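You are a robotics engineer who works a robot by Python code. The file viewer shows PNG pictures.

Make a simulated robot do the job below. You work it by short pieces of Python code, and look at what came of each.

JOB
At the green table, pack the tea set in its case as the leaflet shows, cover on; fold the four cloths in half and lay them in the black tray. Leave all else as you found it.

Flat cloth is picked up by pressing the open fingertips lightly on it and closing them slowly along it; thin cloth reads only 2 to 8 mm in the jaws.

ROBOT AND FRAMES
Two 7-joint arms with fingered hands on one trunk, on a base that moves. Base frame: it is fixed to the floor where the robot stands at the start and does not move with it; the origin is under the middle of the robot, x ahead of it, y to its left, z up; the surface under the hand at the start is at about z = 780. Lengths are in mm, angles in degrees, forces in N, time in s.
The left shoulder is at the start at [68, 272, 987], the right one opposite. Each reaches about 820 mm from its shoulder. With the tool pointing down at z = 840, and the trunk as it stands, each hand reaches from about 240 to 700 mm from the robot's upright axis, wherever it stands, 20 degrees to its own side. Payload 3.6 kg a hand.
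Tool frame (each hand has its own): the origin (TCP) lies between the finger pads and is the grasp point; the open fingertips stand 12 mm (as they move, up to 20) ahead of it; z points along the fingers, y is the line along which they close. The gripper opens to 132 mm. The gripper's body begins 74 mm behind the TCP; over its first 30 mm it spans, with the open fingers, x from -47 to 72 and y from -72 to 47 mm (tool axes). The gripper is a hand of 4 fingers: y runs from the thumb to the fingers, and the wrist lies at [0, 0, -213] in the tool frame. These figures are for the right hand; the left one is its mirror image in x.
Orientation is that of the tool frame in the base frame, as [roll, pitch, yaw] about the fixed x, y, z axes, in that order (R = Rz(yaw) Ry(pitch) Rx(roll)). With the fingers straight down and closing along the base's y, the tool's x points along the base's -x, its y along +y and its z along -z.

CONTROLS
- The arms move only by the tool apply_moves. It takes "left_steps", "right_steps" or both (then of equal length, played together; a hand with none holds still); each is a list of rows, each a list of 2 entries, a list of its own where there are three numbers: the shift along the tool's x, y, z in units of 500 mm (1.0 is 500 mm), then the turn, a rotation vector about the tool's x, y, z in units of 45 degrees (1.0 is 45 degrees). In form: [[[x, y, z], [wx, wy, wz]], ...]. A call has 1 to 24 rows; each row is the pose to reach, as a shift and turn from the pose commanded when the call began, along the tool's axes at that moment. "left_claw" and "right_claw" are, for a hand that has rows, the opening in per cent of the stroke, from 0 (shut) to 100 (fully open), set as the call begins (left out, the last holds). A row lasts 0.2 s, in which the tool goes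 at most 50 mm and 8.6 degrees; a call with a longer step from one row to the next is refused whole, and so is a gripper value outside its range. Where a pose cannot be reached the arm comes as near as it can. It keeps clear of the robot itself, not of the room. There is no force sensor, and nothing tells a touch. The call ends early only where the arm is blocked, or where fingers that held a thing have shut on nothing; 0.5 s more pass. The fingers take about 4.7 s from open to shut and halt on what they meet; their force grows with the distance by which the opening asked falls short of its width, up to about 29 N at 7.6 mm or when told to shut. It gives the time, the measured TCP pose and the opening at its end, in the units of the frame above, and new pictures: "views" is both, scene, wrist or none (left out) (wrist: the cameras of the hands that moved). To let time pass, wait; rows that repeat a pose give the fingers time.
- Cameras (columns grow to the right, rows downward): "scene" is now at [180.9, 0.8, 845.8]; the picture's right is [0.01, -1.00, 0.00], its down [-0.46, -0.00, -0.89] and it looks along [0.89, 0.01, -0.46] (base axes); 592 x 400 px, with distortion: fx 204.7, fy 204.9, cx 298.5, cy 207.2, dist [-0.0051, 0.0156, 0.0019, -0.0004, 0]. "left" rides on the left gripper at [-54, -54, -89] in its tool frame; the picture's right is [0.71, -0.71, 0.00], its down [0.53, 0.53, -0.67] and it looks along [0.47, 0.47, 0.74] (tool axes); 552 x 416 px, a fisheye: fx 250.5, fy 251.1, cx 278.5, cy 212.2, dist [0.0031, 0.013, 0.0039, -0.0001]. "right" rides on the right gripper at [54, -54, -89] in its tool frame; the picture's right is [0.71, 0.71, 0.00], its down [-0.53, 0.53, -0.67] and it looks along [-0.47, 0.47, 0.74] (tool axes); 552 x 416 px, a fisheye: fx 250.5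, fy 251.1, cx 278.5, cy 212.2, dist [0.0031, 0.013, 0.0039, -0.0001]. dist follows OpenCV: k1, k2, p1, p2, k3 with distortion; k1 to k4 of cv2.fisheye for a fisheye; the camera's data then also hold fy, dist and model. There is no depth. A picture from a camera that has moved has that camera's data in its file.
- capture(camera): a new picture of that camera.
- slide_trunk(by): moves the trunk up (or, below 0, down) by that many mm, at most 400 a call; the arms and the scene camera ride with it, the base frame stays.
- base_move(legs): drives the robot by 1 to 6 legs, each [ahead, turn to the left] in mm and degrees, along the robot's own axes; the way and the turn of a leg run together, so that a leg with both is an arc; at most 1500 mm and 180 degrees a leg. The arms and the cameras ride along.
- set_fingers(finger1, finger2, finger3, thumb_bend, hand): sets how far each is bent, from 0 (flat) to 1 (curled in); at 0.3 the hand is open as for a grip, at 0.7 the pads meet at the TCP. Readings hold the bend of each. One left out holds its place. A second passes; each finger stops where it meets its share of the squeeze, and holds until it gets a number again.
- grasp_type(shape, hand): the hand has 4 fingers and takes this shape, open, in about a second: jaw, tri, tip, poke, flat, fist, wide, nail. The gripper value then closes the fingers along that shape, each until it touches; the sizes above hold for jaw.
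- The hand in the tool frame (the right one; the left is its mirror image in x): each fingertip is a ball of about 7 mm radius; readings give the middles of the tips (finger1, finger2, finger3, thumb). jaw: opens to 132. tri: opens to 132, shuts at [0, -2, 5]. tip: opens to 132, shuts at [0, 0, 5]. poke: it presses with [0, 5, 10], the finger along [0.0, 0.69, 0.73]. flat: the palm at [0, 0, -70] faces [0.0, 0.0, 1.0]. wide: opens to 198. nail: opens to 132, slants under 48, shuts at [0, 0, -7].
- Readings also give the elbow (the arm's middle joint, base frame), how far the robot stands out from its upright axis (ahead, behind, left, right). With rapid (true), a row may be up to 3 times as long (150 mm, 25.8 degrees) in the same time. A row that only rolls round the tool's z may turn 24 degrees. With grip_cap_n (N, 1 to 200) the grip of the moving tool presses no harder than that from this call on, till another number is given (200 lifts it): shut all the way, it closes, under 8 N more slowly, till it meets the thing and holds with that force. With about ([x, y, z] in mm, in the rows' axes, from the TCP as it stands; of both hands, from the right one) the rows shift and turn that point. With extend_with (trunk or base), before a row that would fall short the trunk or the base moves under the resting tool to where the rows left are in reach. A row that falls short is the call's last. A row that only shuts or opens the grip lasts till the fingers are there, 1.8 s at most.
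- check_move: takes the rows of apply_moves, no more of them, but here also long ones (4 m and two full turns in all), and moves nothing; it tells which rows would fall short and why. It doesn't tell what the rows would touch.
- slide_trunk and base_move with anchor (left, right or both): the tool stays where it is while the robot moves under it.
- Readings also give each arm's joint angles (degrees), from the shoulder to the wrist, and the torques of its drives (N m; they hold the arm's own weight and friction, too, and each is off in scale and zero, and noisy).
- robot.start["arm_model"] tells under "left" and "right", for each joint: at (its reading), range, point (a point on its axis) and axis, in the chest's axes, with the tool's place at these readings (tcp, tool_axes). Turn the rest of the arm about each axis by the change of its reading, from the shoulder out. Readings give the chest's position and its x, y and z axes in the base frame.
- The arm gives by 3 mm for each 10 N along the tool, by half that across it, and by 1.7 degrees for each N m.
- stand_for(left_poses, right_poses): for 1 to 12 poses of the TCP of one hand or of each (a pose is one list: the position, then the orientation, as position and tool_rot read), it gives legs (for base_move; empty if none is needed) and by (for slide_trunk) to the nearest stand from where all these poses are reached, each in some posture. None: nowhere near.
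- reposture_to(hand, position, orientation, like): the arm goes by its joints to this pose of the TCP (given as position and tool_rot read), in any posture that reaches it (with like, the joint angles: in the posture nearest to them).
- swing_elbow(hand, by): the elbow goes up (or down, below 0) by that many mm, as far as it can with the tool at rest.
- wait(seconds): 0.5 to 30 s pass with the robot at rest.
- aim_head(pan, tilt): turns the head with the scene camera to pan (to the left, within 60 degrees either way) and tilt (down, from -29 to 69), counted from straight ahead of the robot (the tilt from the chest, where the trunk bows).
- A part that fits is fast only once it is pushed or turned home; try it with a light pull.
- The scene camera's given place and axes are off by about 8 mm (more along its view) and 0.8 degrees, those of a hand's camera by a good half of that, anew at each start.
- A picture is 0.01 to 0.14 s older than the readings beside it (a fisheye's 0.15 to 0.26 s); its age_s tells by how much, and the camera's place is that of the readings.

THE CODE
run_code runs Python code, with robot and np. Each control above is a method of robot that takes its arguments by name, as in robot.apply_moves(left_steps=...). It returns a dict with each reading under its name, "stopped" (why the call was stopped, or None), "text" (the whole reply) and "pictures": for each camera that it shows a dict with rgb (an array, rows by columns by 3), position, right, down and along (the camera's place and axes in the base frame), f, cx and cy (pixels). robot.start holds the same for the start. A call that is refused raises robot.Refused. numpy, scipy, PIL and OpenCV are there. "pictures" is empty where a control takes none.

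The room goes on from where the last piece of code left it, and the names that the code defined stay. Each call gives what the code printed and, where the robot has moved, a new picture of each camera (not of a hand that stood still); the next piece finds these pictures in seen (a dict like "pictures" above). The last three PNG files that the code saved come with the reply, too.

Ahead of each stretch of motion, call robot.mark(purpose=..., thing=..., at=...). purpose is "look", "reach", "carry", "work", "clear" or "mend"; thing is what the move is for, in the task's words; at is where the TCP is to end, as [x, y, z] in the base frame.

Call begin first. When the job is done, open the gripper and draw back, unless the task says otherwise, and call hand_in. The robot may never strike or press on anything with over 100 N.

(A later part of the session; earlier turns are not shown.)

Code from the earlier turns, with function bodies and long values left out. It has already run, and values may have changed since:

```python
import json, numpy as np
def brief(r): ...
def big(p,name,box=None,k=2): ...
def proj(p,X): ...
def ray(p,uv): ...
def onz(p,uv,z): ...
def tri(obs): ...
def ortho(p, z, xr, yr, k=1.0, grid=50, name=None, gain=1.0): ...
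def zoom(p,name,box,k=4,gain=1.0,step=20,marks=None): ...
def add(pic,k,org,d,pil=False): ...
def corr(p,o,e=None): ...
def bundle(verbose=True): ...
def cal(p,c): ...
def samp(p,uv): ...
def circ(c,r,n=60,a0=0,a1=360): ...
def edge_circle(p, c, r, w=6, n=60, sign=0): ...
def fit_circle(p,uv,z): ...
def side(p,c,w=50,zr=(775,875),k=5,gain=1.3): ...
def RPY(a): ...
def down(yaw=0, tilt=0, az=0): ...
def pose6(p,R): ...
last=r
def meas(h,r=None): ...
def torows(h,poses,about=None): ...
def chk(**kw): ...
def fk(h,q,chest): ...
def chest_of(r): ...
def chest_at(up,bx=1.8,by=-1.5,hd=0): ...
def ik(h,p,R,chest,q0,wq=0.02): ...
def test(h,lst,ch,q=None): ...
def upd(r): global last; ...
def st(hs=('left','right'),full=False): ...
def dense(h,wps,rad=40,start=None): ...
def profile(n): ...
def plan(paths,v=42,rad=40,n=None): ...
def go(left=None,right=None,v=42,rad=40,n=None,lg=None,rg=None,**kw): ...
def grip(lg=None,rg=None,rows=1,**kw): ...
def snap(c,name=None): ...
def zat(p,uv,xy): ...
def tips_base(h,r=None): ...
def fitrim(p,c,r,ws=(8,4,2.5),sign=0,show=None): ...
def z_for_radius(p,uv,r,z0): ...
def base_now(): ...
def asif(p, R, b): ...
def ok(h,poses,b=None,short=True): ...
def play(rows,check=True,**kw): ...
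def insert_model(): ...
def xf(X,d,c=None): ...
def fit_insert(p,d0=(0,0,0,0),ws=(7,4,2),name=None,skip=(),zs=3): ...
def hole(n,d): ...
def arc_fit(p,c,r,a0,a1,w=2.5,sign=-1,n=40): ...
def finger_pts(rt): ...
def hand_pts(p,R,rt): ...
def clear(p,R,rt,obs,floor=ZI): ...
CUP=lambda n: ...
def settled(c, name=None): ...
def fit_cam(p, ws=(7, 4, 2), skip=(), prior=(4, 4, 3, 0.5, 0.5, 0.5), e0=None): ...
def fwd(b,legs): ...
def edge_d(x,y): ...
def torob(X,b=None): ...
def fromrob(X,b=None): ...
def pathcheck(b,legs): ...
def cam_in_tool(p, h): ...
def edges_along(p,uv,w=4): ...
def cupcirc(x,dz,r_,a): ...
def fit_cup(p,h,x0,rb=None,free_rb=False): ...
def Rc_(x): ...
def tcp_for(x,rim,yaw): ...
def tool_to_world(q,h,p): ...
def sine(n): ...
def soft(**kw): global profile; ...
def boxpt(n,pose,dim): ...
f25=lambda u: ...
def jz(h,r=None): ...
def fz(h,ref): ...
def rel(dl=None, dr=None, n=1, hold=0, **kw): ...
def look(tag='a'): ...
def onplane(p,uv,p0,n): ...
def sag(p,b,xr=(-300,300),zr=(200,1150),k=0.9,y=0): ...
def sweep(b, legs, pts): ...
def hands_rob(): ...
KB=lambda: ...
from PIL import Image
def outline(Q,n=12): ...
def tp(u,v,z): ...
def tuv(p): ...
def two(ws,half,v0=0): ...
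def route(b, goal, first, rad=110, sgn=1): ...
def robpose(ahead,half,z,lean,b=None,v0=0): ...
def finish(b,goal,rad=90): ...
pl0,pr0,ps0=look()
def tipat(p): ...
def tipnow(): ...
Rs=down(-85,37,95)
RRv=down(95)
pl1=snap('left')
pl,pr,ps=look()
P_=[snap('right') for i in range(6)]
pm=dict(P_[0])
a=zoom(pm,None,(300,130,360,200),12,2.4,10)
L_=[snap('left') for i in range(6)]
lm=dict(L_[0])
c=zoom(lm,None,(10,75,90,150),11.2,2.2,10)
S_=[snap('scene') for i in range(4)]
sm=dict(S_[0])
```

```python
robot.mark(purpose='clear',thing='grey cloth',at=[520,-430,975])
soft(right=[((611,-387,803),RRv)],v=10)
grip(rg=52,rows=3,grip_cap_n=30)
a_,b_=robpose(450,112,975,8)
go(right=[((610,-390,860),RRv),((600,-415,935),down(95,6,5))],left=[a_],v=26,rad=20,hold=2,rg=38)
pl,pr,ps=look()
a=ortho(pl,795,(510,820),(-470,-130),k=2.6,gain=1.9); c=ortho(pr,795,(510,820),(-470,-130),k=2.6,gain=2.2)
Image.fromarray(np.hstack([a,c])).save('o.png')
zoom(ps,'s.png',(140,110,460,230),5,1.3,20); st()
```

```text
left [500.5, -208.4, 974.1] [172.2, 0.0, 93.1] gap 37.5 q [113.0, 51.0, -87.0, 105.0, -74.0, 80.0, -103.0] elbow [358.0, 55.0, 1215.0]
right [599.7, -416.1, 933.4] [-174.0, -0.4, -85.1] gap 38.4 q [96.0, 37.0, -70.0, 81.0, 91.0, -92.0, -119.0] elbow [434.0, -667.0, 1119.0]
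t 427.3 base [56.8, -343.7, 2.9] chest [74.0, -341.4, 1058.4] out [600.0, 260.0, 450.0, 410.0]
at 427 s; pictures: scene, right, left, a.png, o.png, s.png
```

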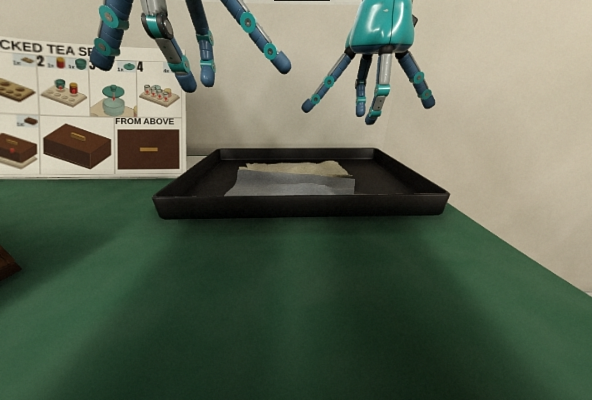

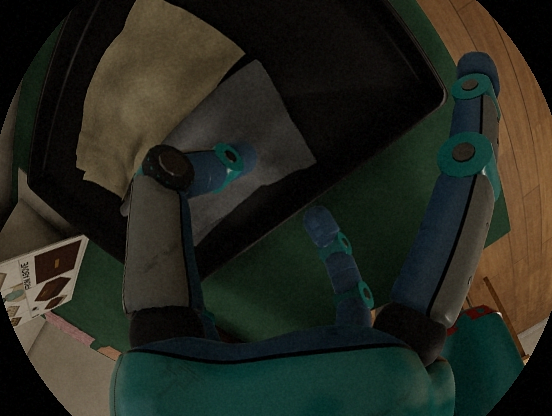

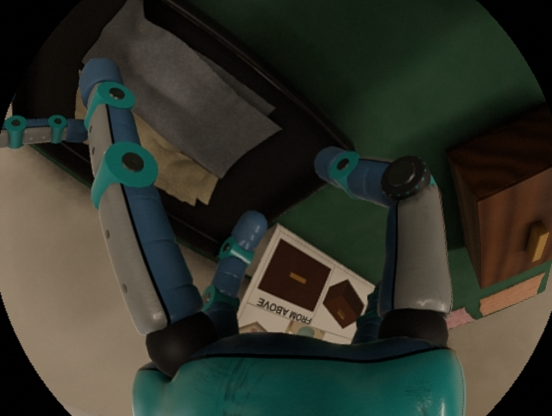

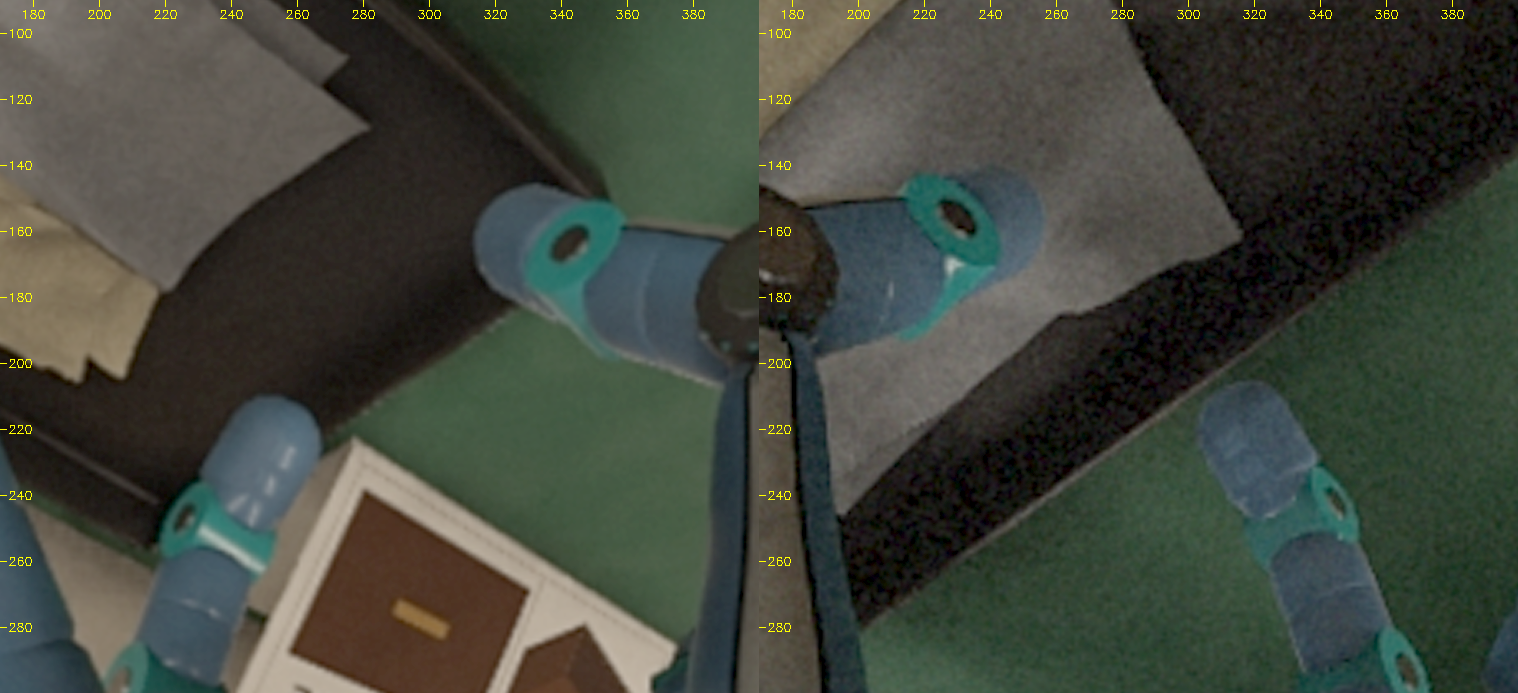

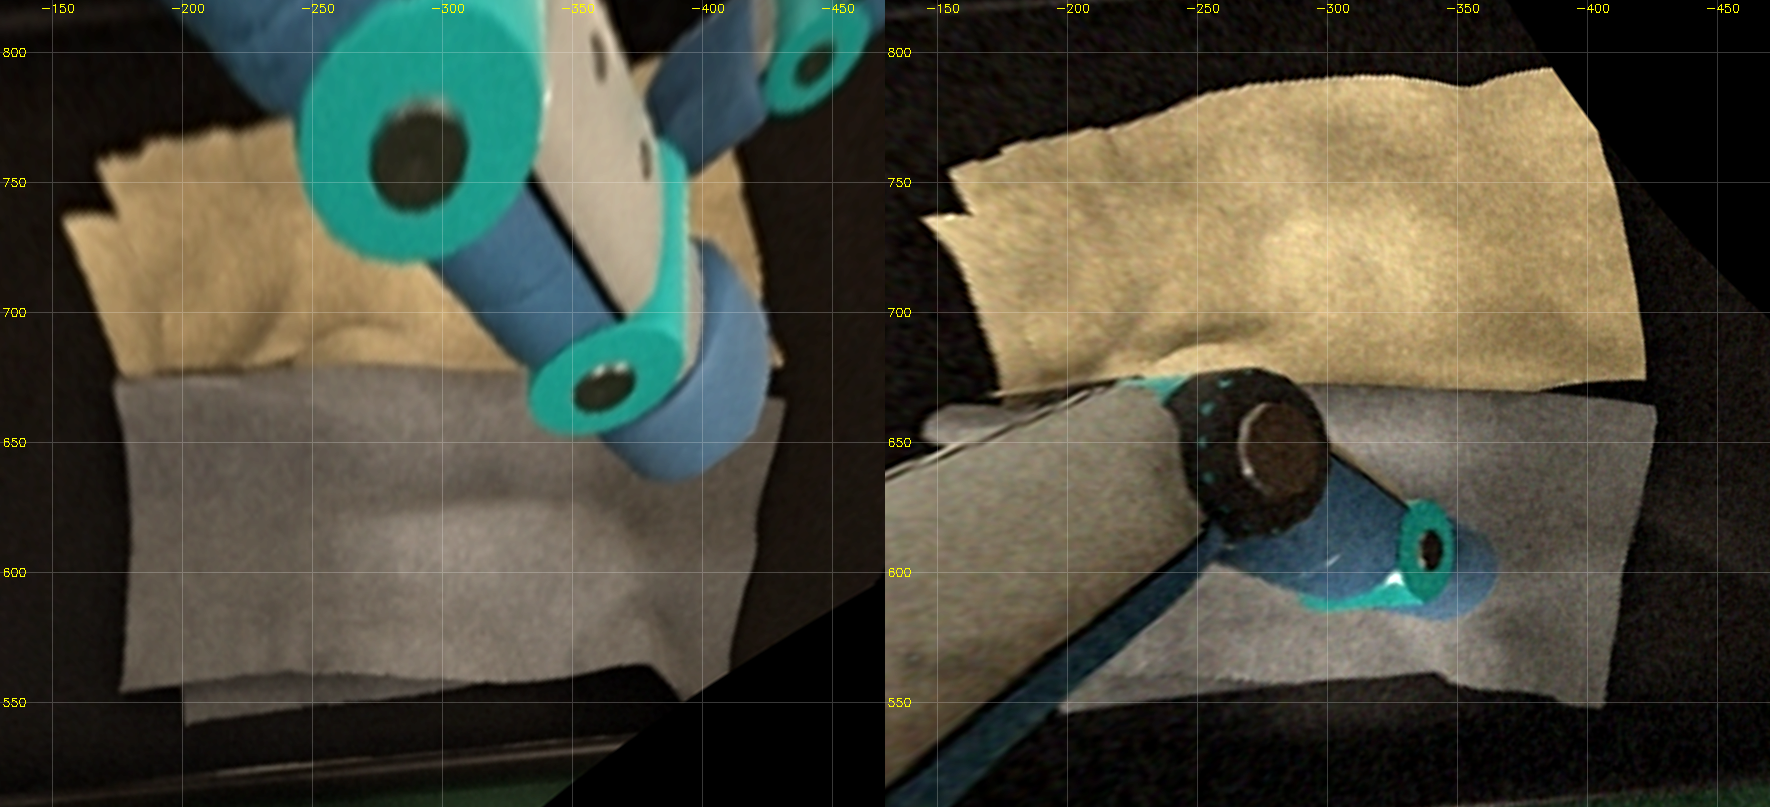

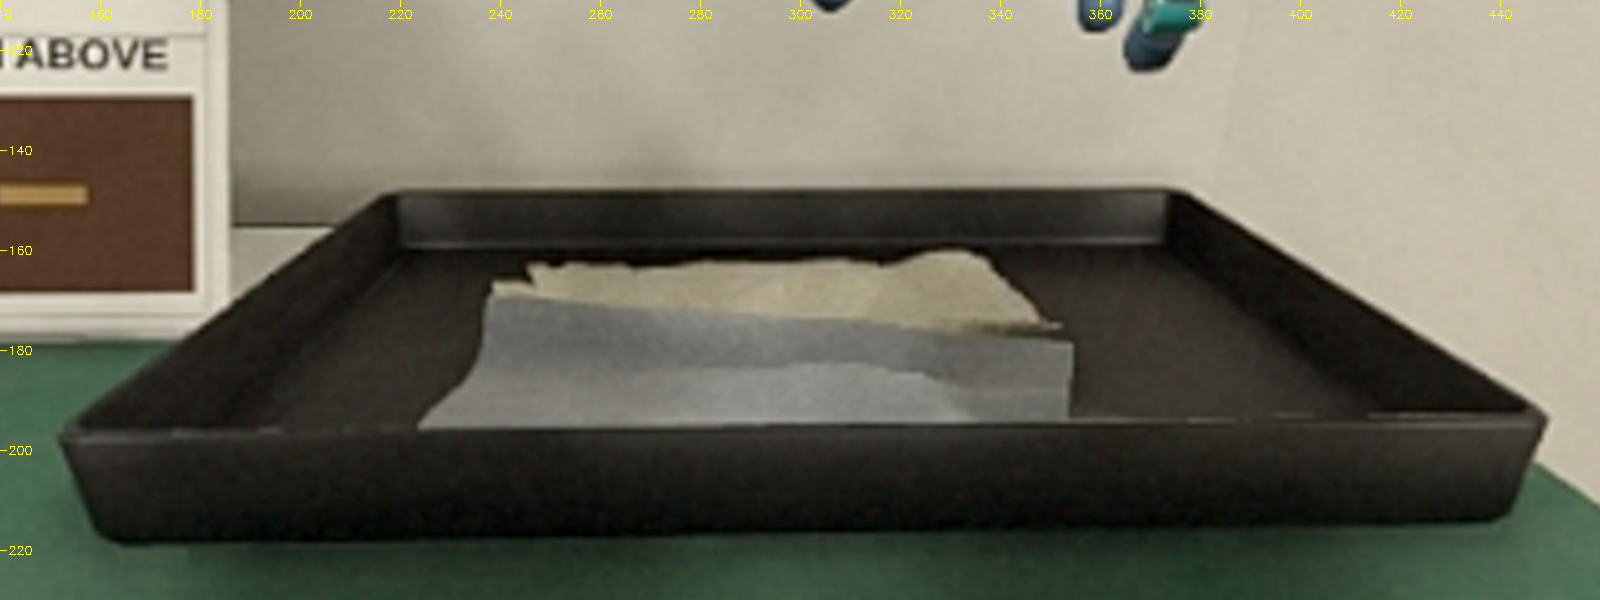

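```python
robot.mark(purpose='reach',thing='orange cloth',at=[277,782,975])
a_,b_=robpose(450,112,975,8)
go(right=[b_],v=36)
b=base_now(); legs=[[-270,0],[0,90],[950,0]]
print(pathcheck(b,legs))
r=upd(robot.base_move(legs=legs)); print(r['stopped'],base_now())
ps=snap('scene'); Image.fromarray(ps['rgb']).resize((1480,1000),Image.LANCZOS).save('s.png')
```

```text
([[-213.0, -357.0, 3.0], [-213.0, -357.0, 93.0], [-261.0, 591.0, 93.0]], 'leg clearance', 0, 'min edge d', 175)
None [-224.5  590.3   92.7]
at 440 s; pictures: scene, right, left, s.png
```

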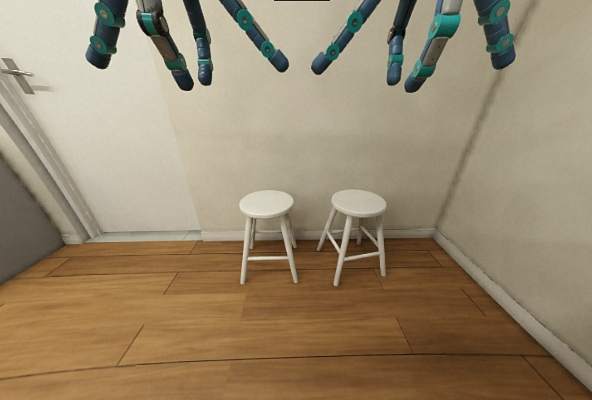

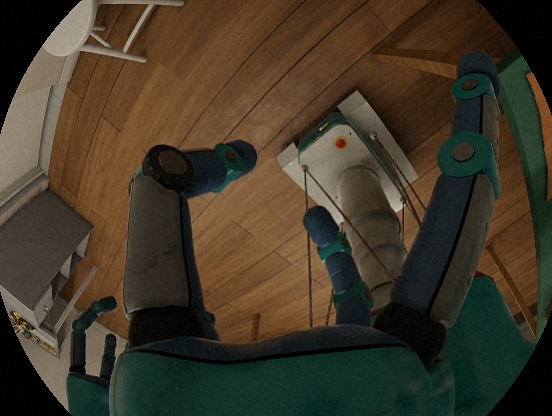

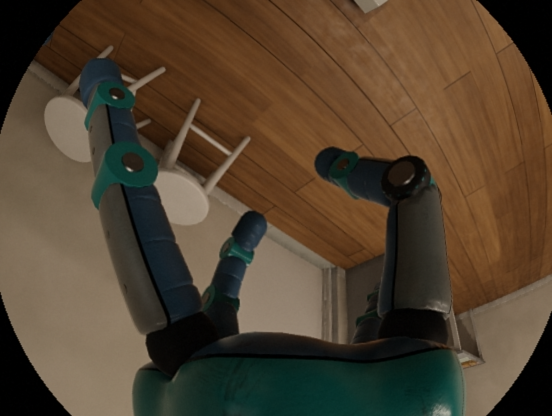

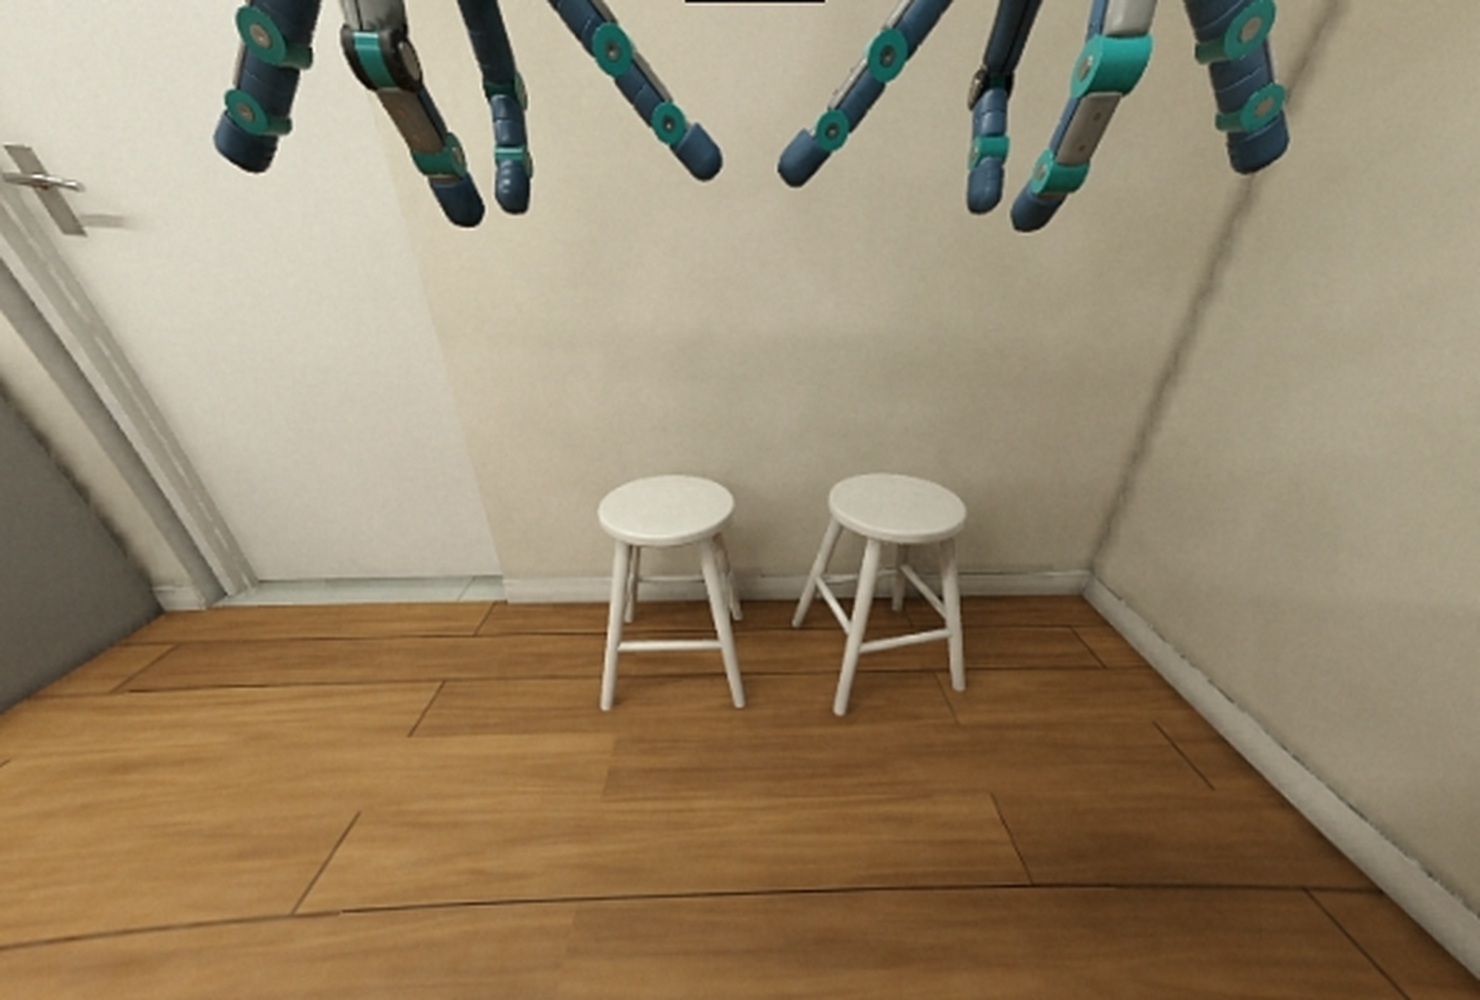

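```python
b=base_now(); legs=[[140,0],[0,-91]]
print(pathcheck(b,legs))
r=upd(robot.base_move(legs=legs)); print(r['stopped'],base_now())
st()
pl,pr,ps=look()
a=ortho(pl,788,(120,440),(630,950),k=2.6,gain=1.5); c=ortho(pr,788,(120,440),(630,950),k=2.6,gain=1.8)
Image.fromarray(np.hstack([a,c])).save('o.png')
ortho(ps,788,(100,760),(620,1000),k=1.8,name='s.png',gain=1.1)
```

```text
([[-231.0, 730.0, 93.0], [-231.0, 730.0, 2.0]], 'leg clearance', 53, 'min edge d', 355)
None [-2.407e+02  8.030e+02 -8.000e-01]
left [209.8, 908.0, 974.3] [172.2, -0.1, 89.5] gap 37.5 q [114.0, 50.0, -87.0, 105.0, -74.0, 80.0, -103.0] elbow [85.0, 1182.0, 1215.0]
right [207.3, 683.7, 974.9] [-172.2, 0.4, -90.8] gap 38.4 q [98.0, 48.0, -66.0, 105.0, 96.0, -95.0, -101.0] elbow [94.0, 411.0, 1146.0]
t 445.6 base [-240.7, 803.0, -0.8] chest [-223.6, 804.0, 1057.5] out [510.0, 250.0, 440.0, 450.0]
at 446 s; pictures: scene, right, left, a.png, o.png, s.png
```

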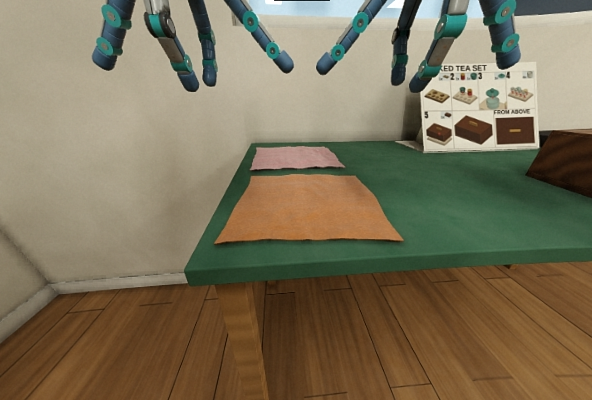

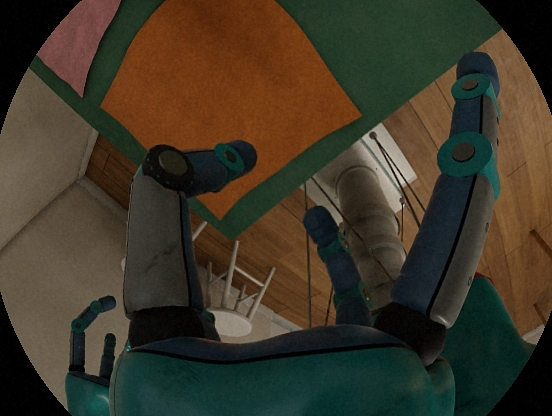

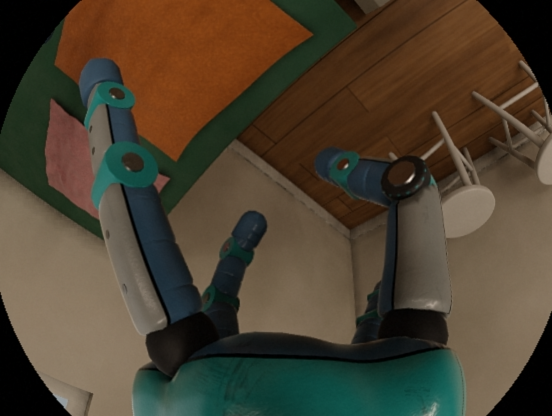

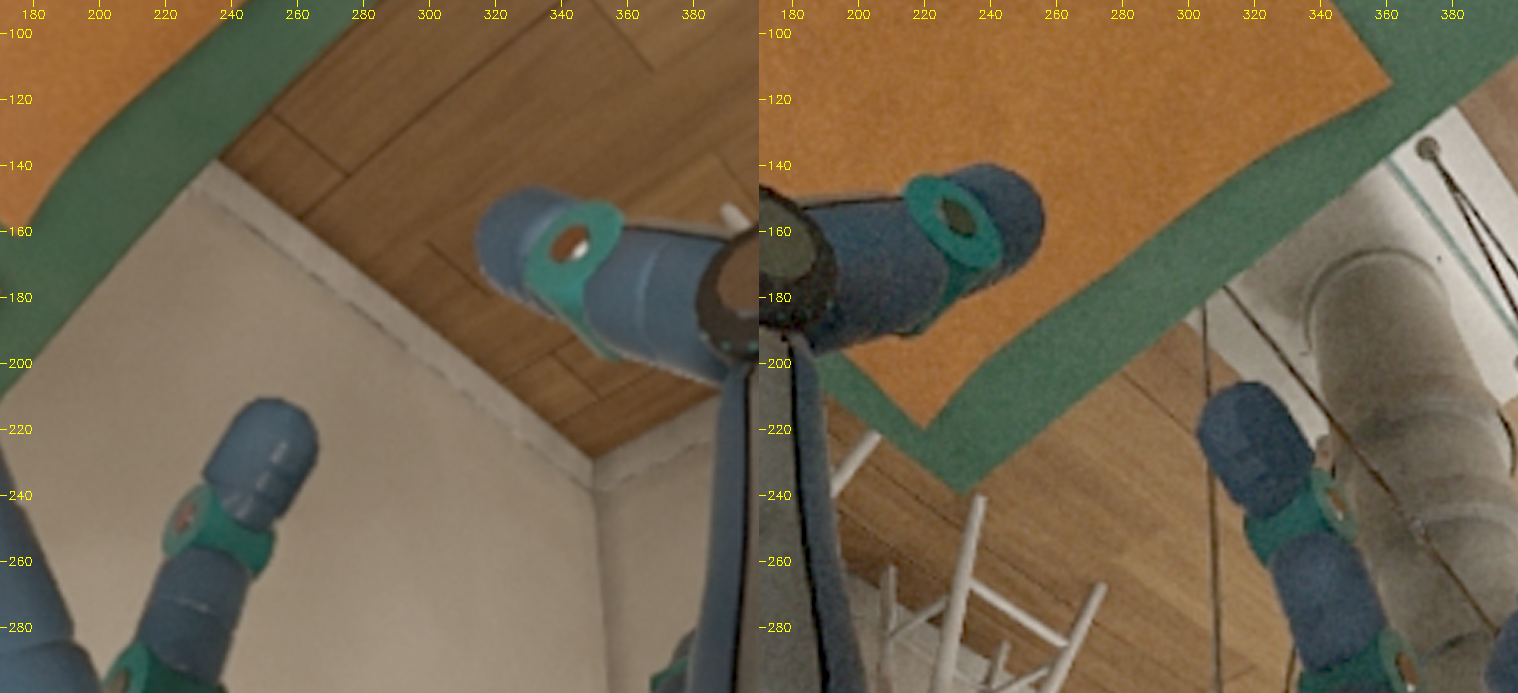

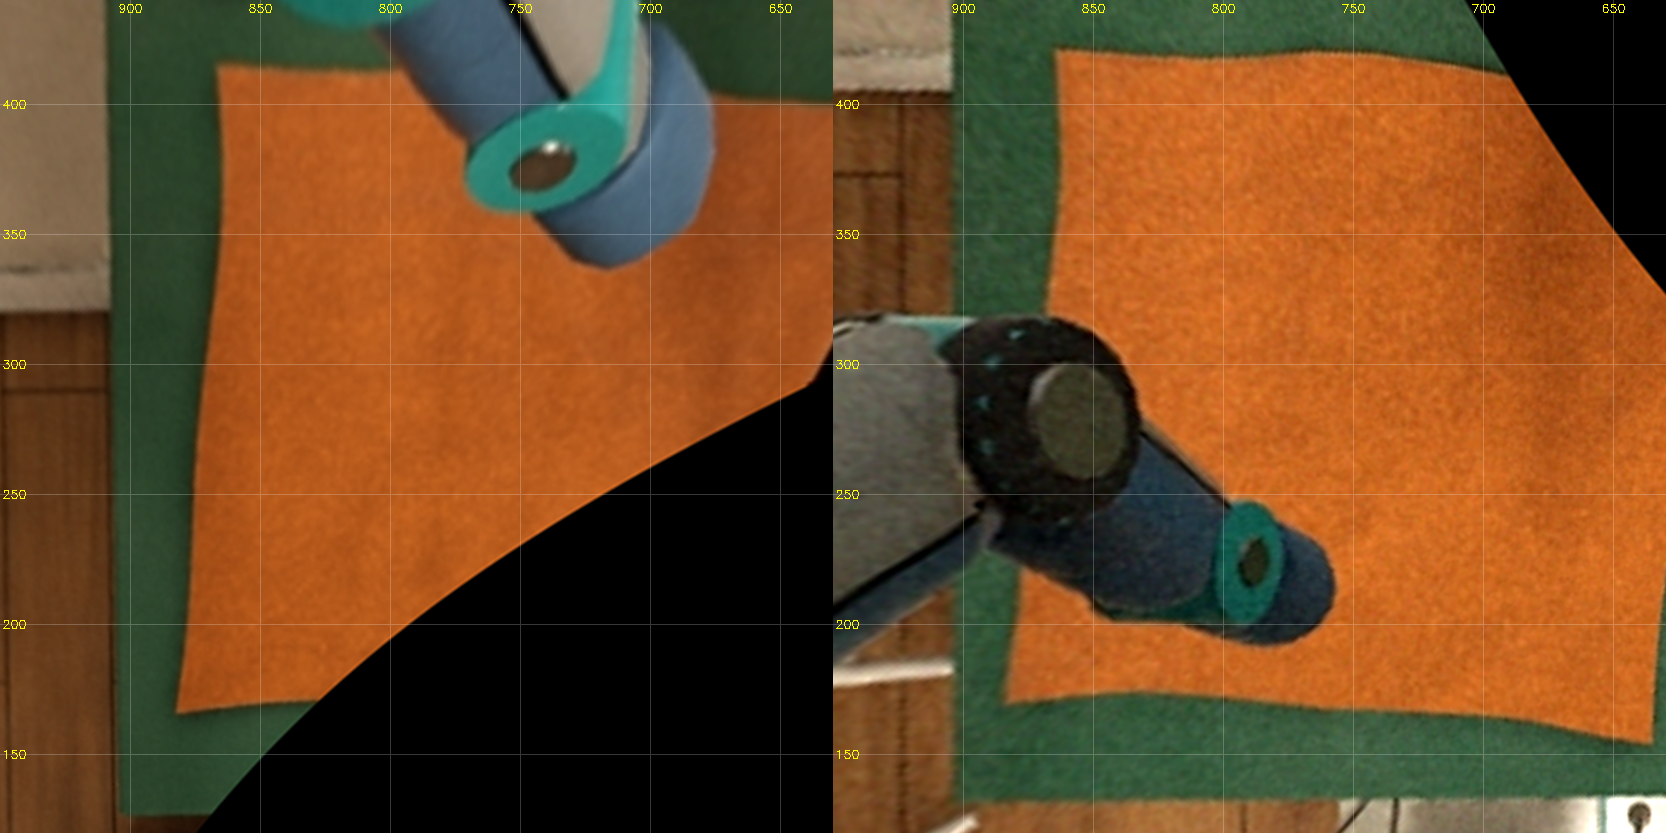

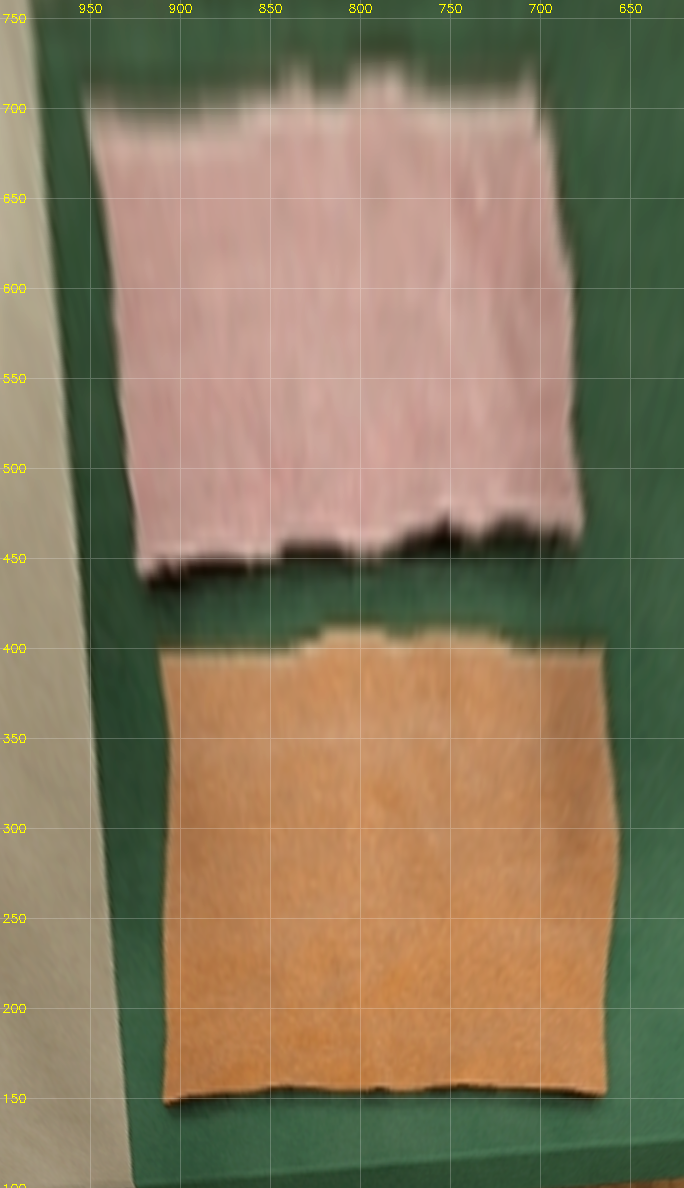

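```python
pl,pr,ps=look(); print(base_now(),pl['position'])
r=robot.capture(camera='left'); print(r['text'][:600])
a=ortho(pl,788,(120,440),(630,950),k=2.6,gain=1.5); c=ortho(pr,788,(120,440),(630,950),k=2.6,gain=1.8)
Image.fromarray(np.hstack([a,c])).save('o.png')
```

```text
[-2.407e+02  8.030e+02 -8.000e-01] [ 148.24905123  852.17525074 1055.53335028]
taken
at 446 s; pictures: a.png, o.png
```

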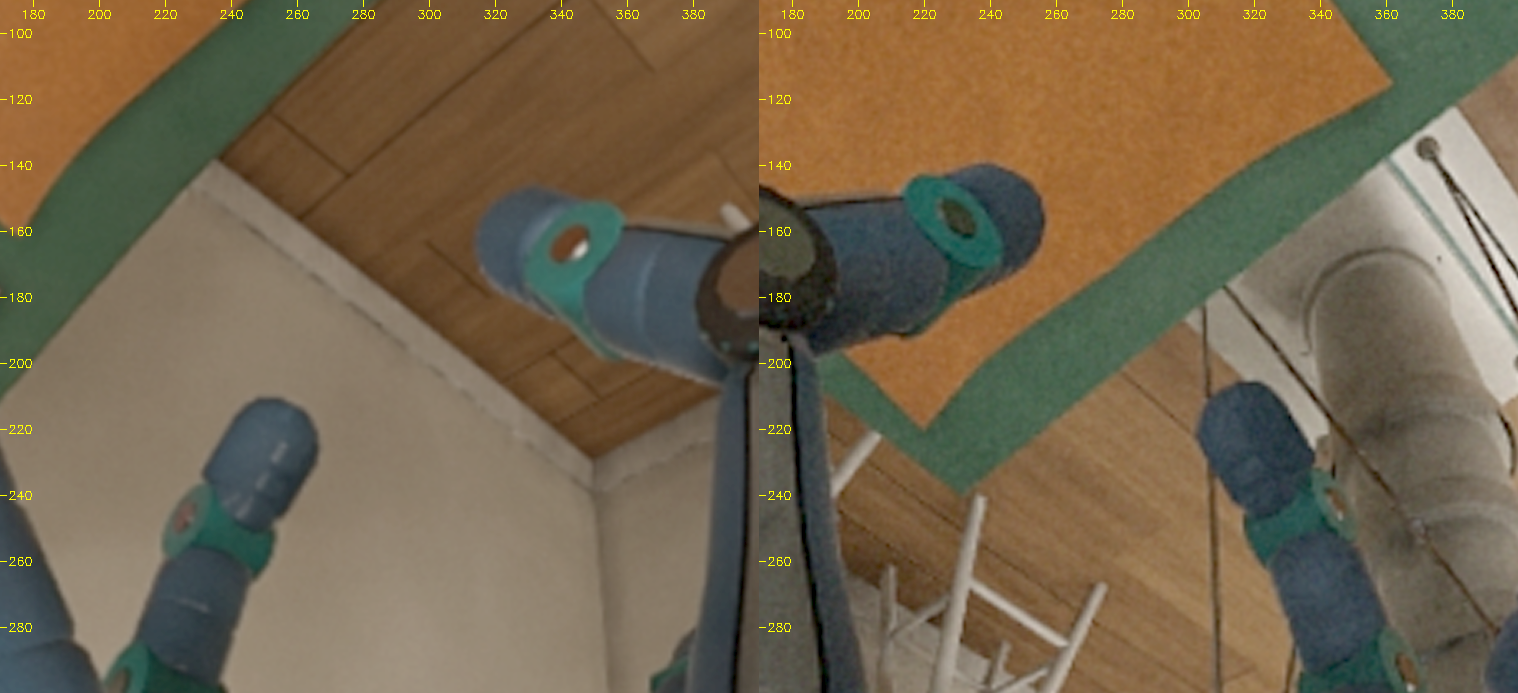

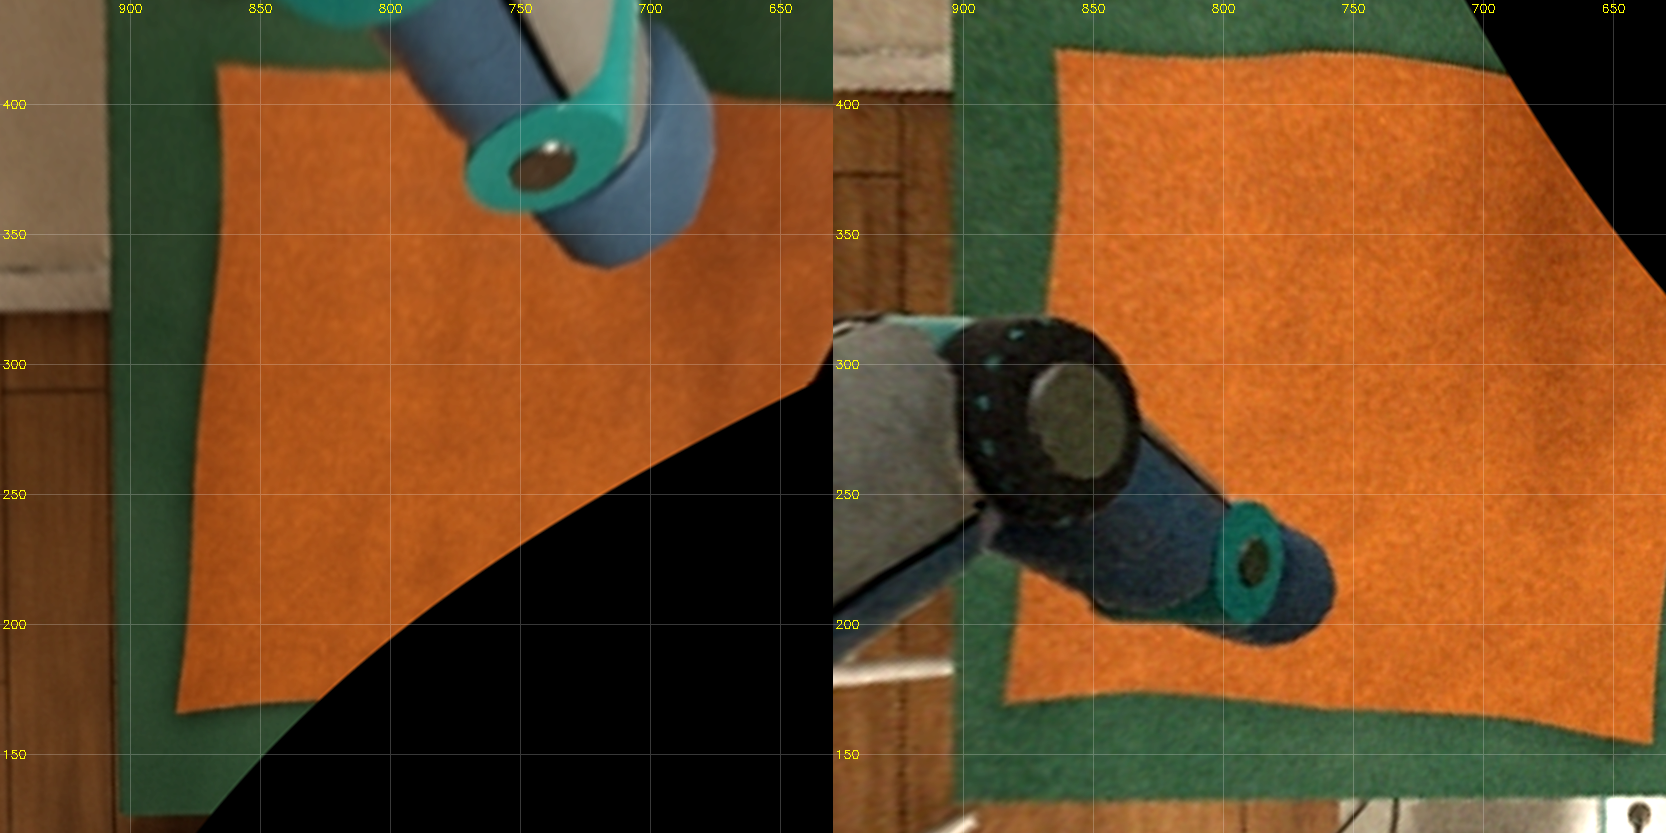

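```python
robot.mark(purpose='reach',thing='orange cloth',at=[279,783,795])
RLo,RRo=down(-92),down(86)
go(left=[((270,886,900),RLo),((278,884,832),RLo)],right=[((272,682,900),RRo),((280,682,832),RRo)],v=32,lg=50,rg=50,hold=2,grip_cap_n=7)
st(full=True)
pl,pr,ps=look()
a=ortho(pl,788,(125,435),(760,1000),k=3,gain=1.5); c=ortho(pr,788,(125,435),(580,820),k=3,gain=1.8)
Image.fromarray(np.hstack([a,c])).save('o.png')
```

```text
left [278.2, 885.2, 833.4] [-179.8, 0.2, 88.1] gap 49.2 q [99.0, 35.0, -93.0, 80.0, -77.0, 74.0, -118.0] elbow [128.0, 1123.0, 1120.0]
   tips [[-96.8, -0.2, -9.3], [0.2, 30.9, 5.0], [94.7, 0.1, -8.7], [-0.2, -31.0, 4.9]] bend [0.05, 0.55, 0.05, 0.55] tau [15.75, 4.81, 5.12, -0.88, -0.05, -0.05, 0.08]
right [280.3, 683.5, 832.1] [-179.9, 0.0, -93.8] gap 50.7 q [87.0, 36.0, -75.0, 82.0, 89.0, -86.0, -115.0] elbow [116.0, 445.0, 1065.0]
   tips [[95.5, -0.1, -9.5], [0.8, 32.1, 5.5], [-93.1, -0.2, -7.1], [-0.4, -31.2, 4.2]] bend [0.05, 0.55, 0.07, 0.54] tau [14.65, 4.9, 6.12, 0.12, 0.05, 0.02, 0.04]
t 448.2 base [-237.1, 801.2, -0.9] chest [-223.6, 802.6, 1056.6] out [600.0, 250.0, 400.0, 420.0]
at 448 s; pictures: scene, right, left, a.png, o.png
```

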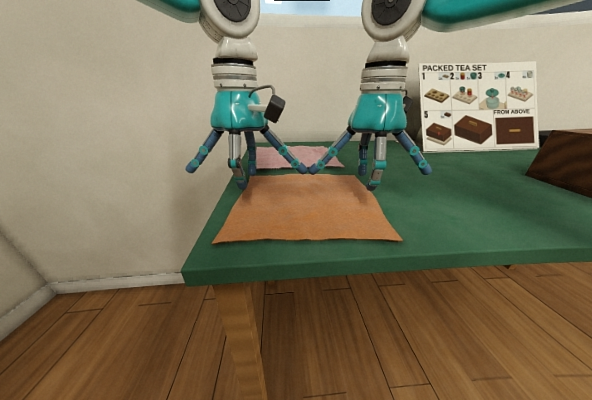

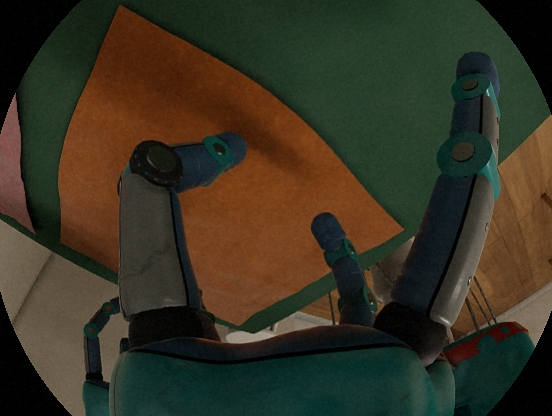

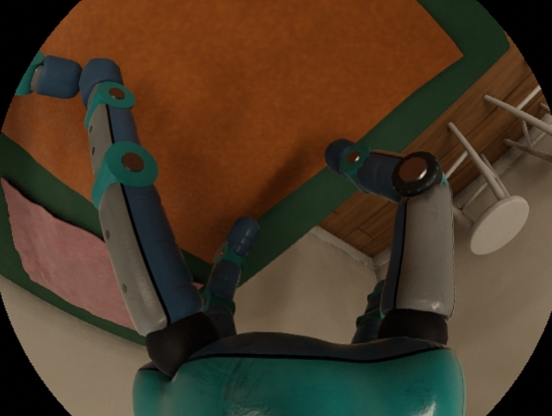

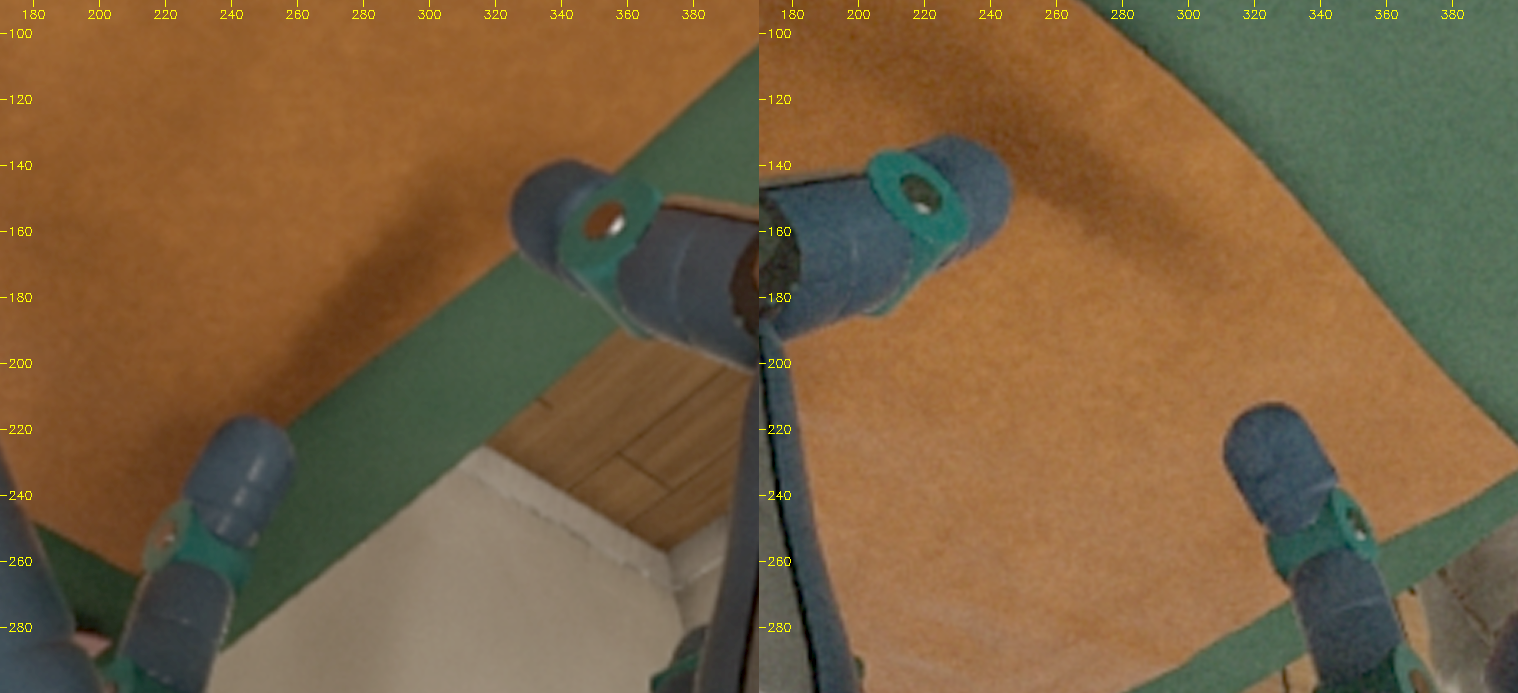

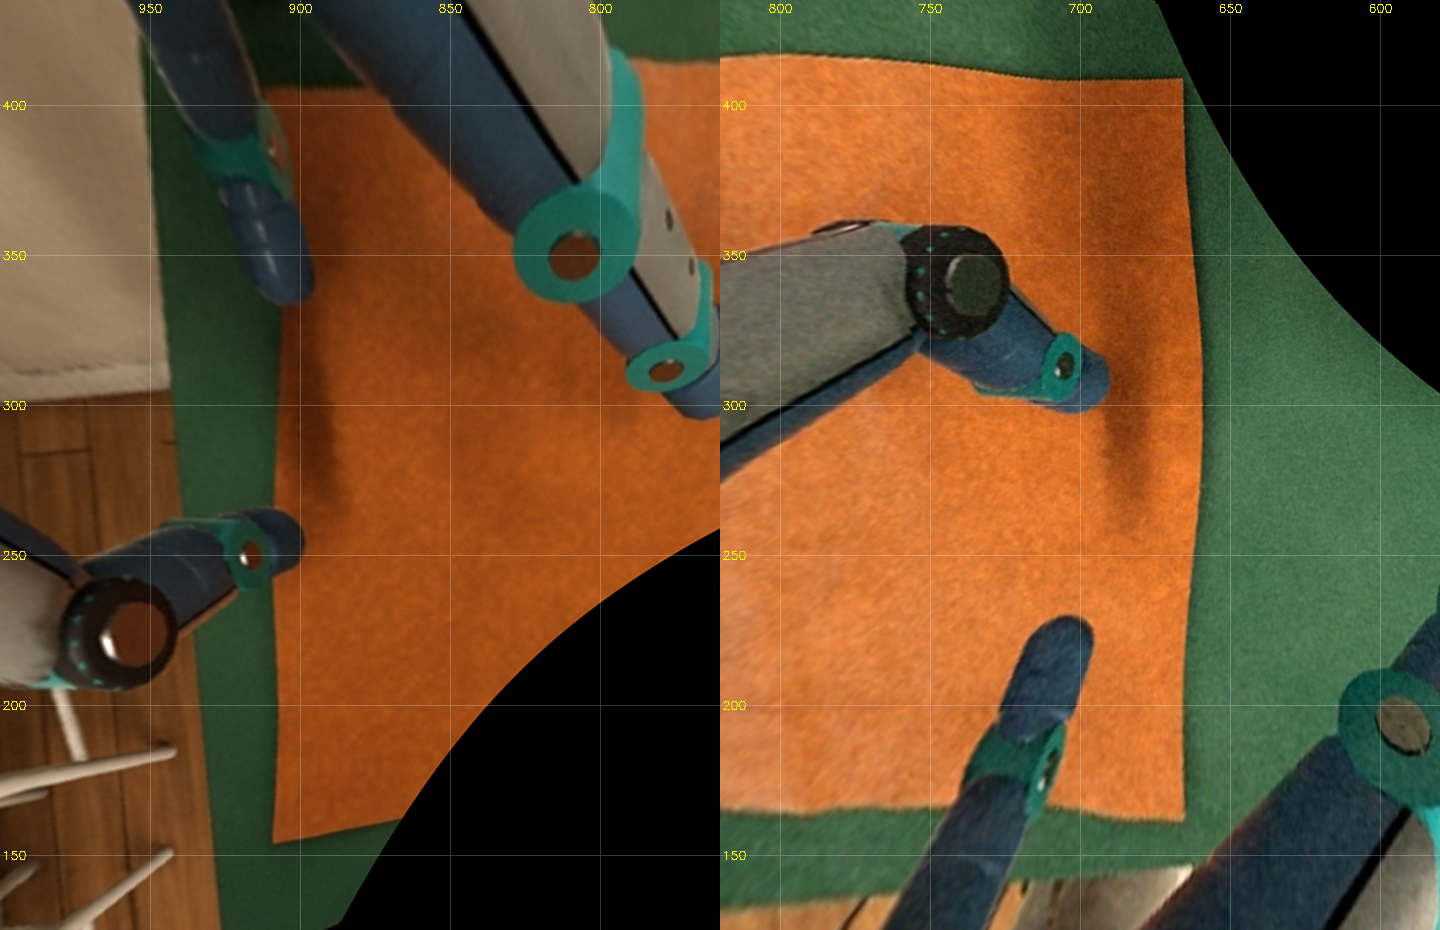

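```python
go(left=[((280,886,804),RLo)],right=[((285,681,804),RRo)],v=14)
ref=dict(last)
zl,zr=meas('left')[0][2],meas('right')[0][2]
rel(dl=(0,0,794.3-zl),dr=(0,0,794-zr),n=2)
print(meas('left')[0],fz('left',ref),meas('right')[0],fz('right',ref))
st(full=True)
```

```text
[280.1 885.9 796.7] 3.5 [284.6 680.9 796.7] 5.2
left [280.1, 885.9, 796.7] [179.5, 0.2, 87.7] gap 49.9 q [96.0, 33.0, -94.0, 79.0, -80.0, 71.0, -119.0] elbow [131.0, 1120.0, 1098.0]
   tips [[-96.8, -0.2, -9.3], [0.2, 30.9, 5.0], [94.7, 0.1, -8.7], [-0.2, -31.0, 4.9]] bend [0.05, 0.55, 0.05, 0.55] tau [13.9, 3.04, 4.26, -0.39, 0.16, -0.06, 0.07]
right [284.6, 680.9, 796.7] [180.0, 0.0, -94.2] gap 51.5 q [84.0, 35.0, -76.0, 79.0, 86.0, -84.0, -116.0] elbow [115.0, 448.0, 1044.0]
   tips [[95.5, -0.1, -9.5], [0.9, 30.3, 5.0], [-93.1, -0.2, -7.1], [-0.4, -31.2, 4.2]] bend [0.05, 0.55, 0.07, 0.54] tau [12.14, 3.32, 4.83, -0.04, -0.07, 0.29, 0.01]
t 449.9 base [-237.1, 801.2, -0.9] chest [-224.1, 802.8, 1056.7] out [600.0, 260.0, 400.0, 420.0]
at 450 s; pictures: scene, right, left
```

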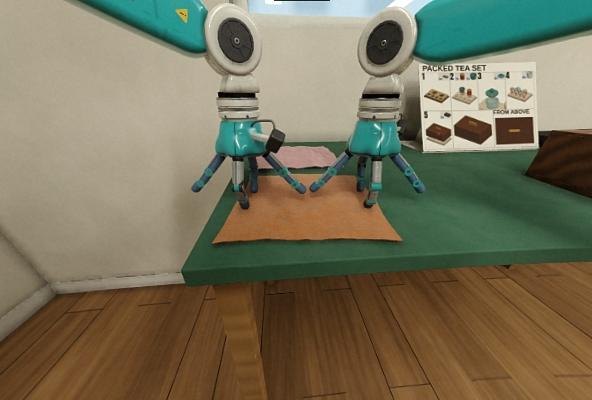

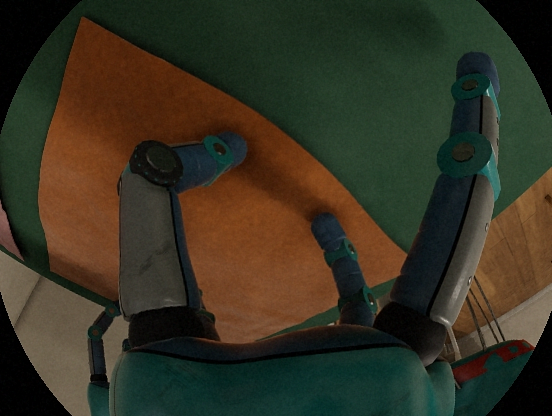

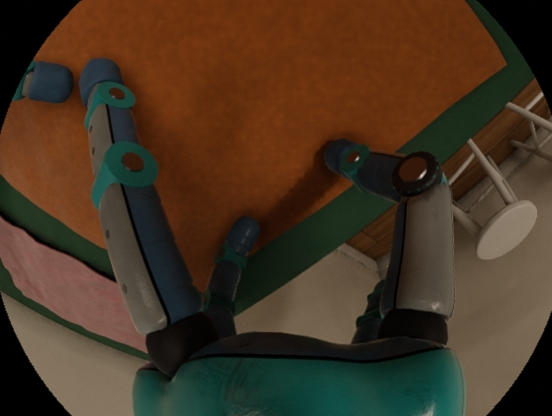

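```python
robot.mark(purpose='work',thing='orange cloth',at=[282,783,794])
def ends(xr,yl,yr,name='o.png',gl=1.5,gr=1.8):
    global pl,pr,ps
    pl,pr,ps=look()
    a=ortho(pl,788,xr,yl,k=3,gain=gl); c=ortho(pr,788,xr,yr,k=3,gain=gr)
    Image.fromarray(np.hstack([a,c])).save(name)
rel(dl=(0,0,-0.6),dr=(0,0,-0.3),n=1,hold=3,left_claw=26/1.32,right_claw=26/1.32,grip_cap_n=7)
print(last['stopped'],fz('left',ref),fz('right',ref)); st(full=True)
ends((125,435),(760,1000),(580,820))
ortho(ps,788,(110,450),(620,950),k=3,name='s.png',gain=1.1)
```

```text
STOPPED: stopped in row 3 (left hand): the held thing left the tool; the commanded pose is now the measured one
stopped in row 3 (left hand): the held thing left the tool; the commanded pose is now the measured one -1.1 2.4
left [280.2, 886.1, 794.7] [179.8, 0.1, 87.7] gap 25.5 q [96.0, 33.0, -94.0, 79.0, -80.0, 71.0, -118.0] elbow [131.0, 1120.0, 1098.0]
   tips [[-88.8, 0.1, -3.8], [0.4, 9.4, -0.5], [89.1, 0.2, -2.9], [0.0, -13.5, 2.4]] bend [0.12, 0.71, 0.12, 0.63] tau [15.98, 4.53, 5.16, -0.57, -0.01, -0.07, 0.11]
right [286.3, 680.6, 794.4] [180.0, -0.1, -94.3] gap 24.4 q [84.0, 35.0, -76.0, 79.0, 86.0, -84.0, -116.0] elbow [115.0, 449.0, 1044.0]
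   tips [[90.4, 0.5, -4.7], [-0.5, 9.0, 0.8], [-90.2, 0.2, -4.3], [-0.4, -15.5, 2.9]] bend [0.12, 0.71, 0.12, 0.63] tau [13.62, 3.82, 5.32, 0.81, 0.36, -0.16, 0.09]
t 451.6 base [-236.9, 801.2, -0.9] chest [-222.9, 802.8, 1056.4] out [600.0, 260.0, 400.0, 420.0]
at 452 s; pictures: scene, right, left, a.png, o.png, s.png
```

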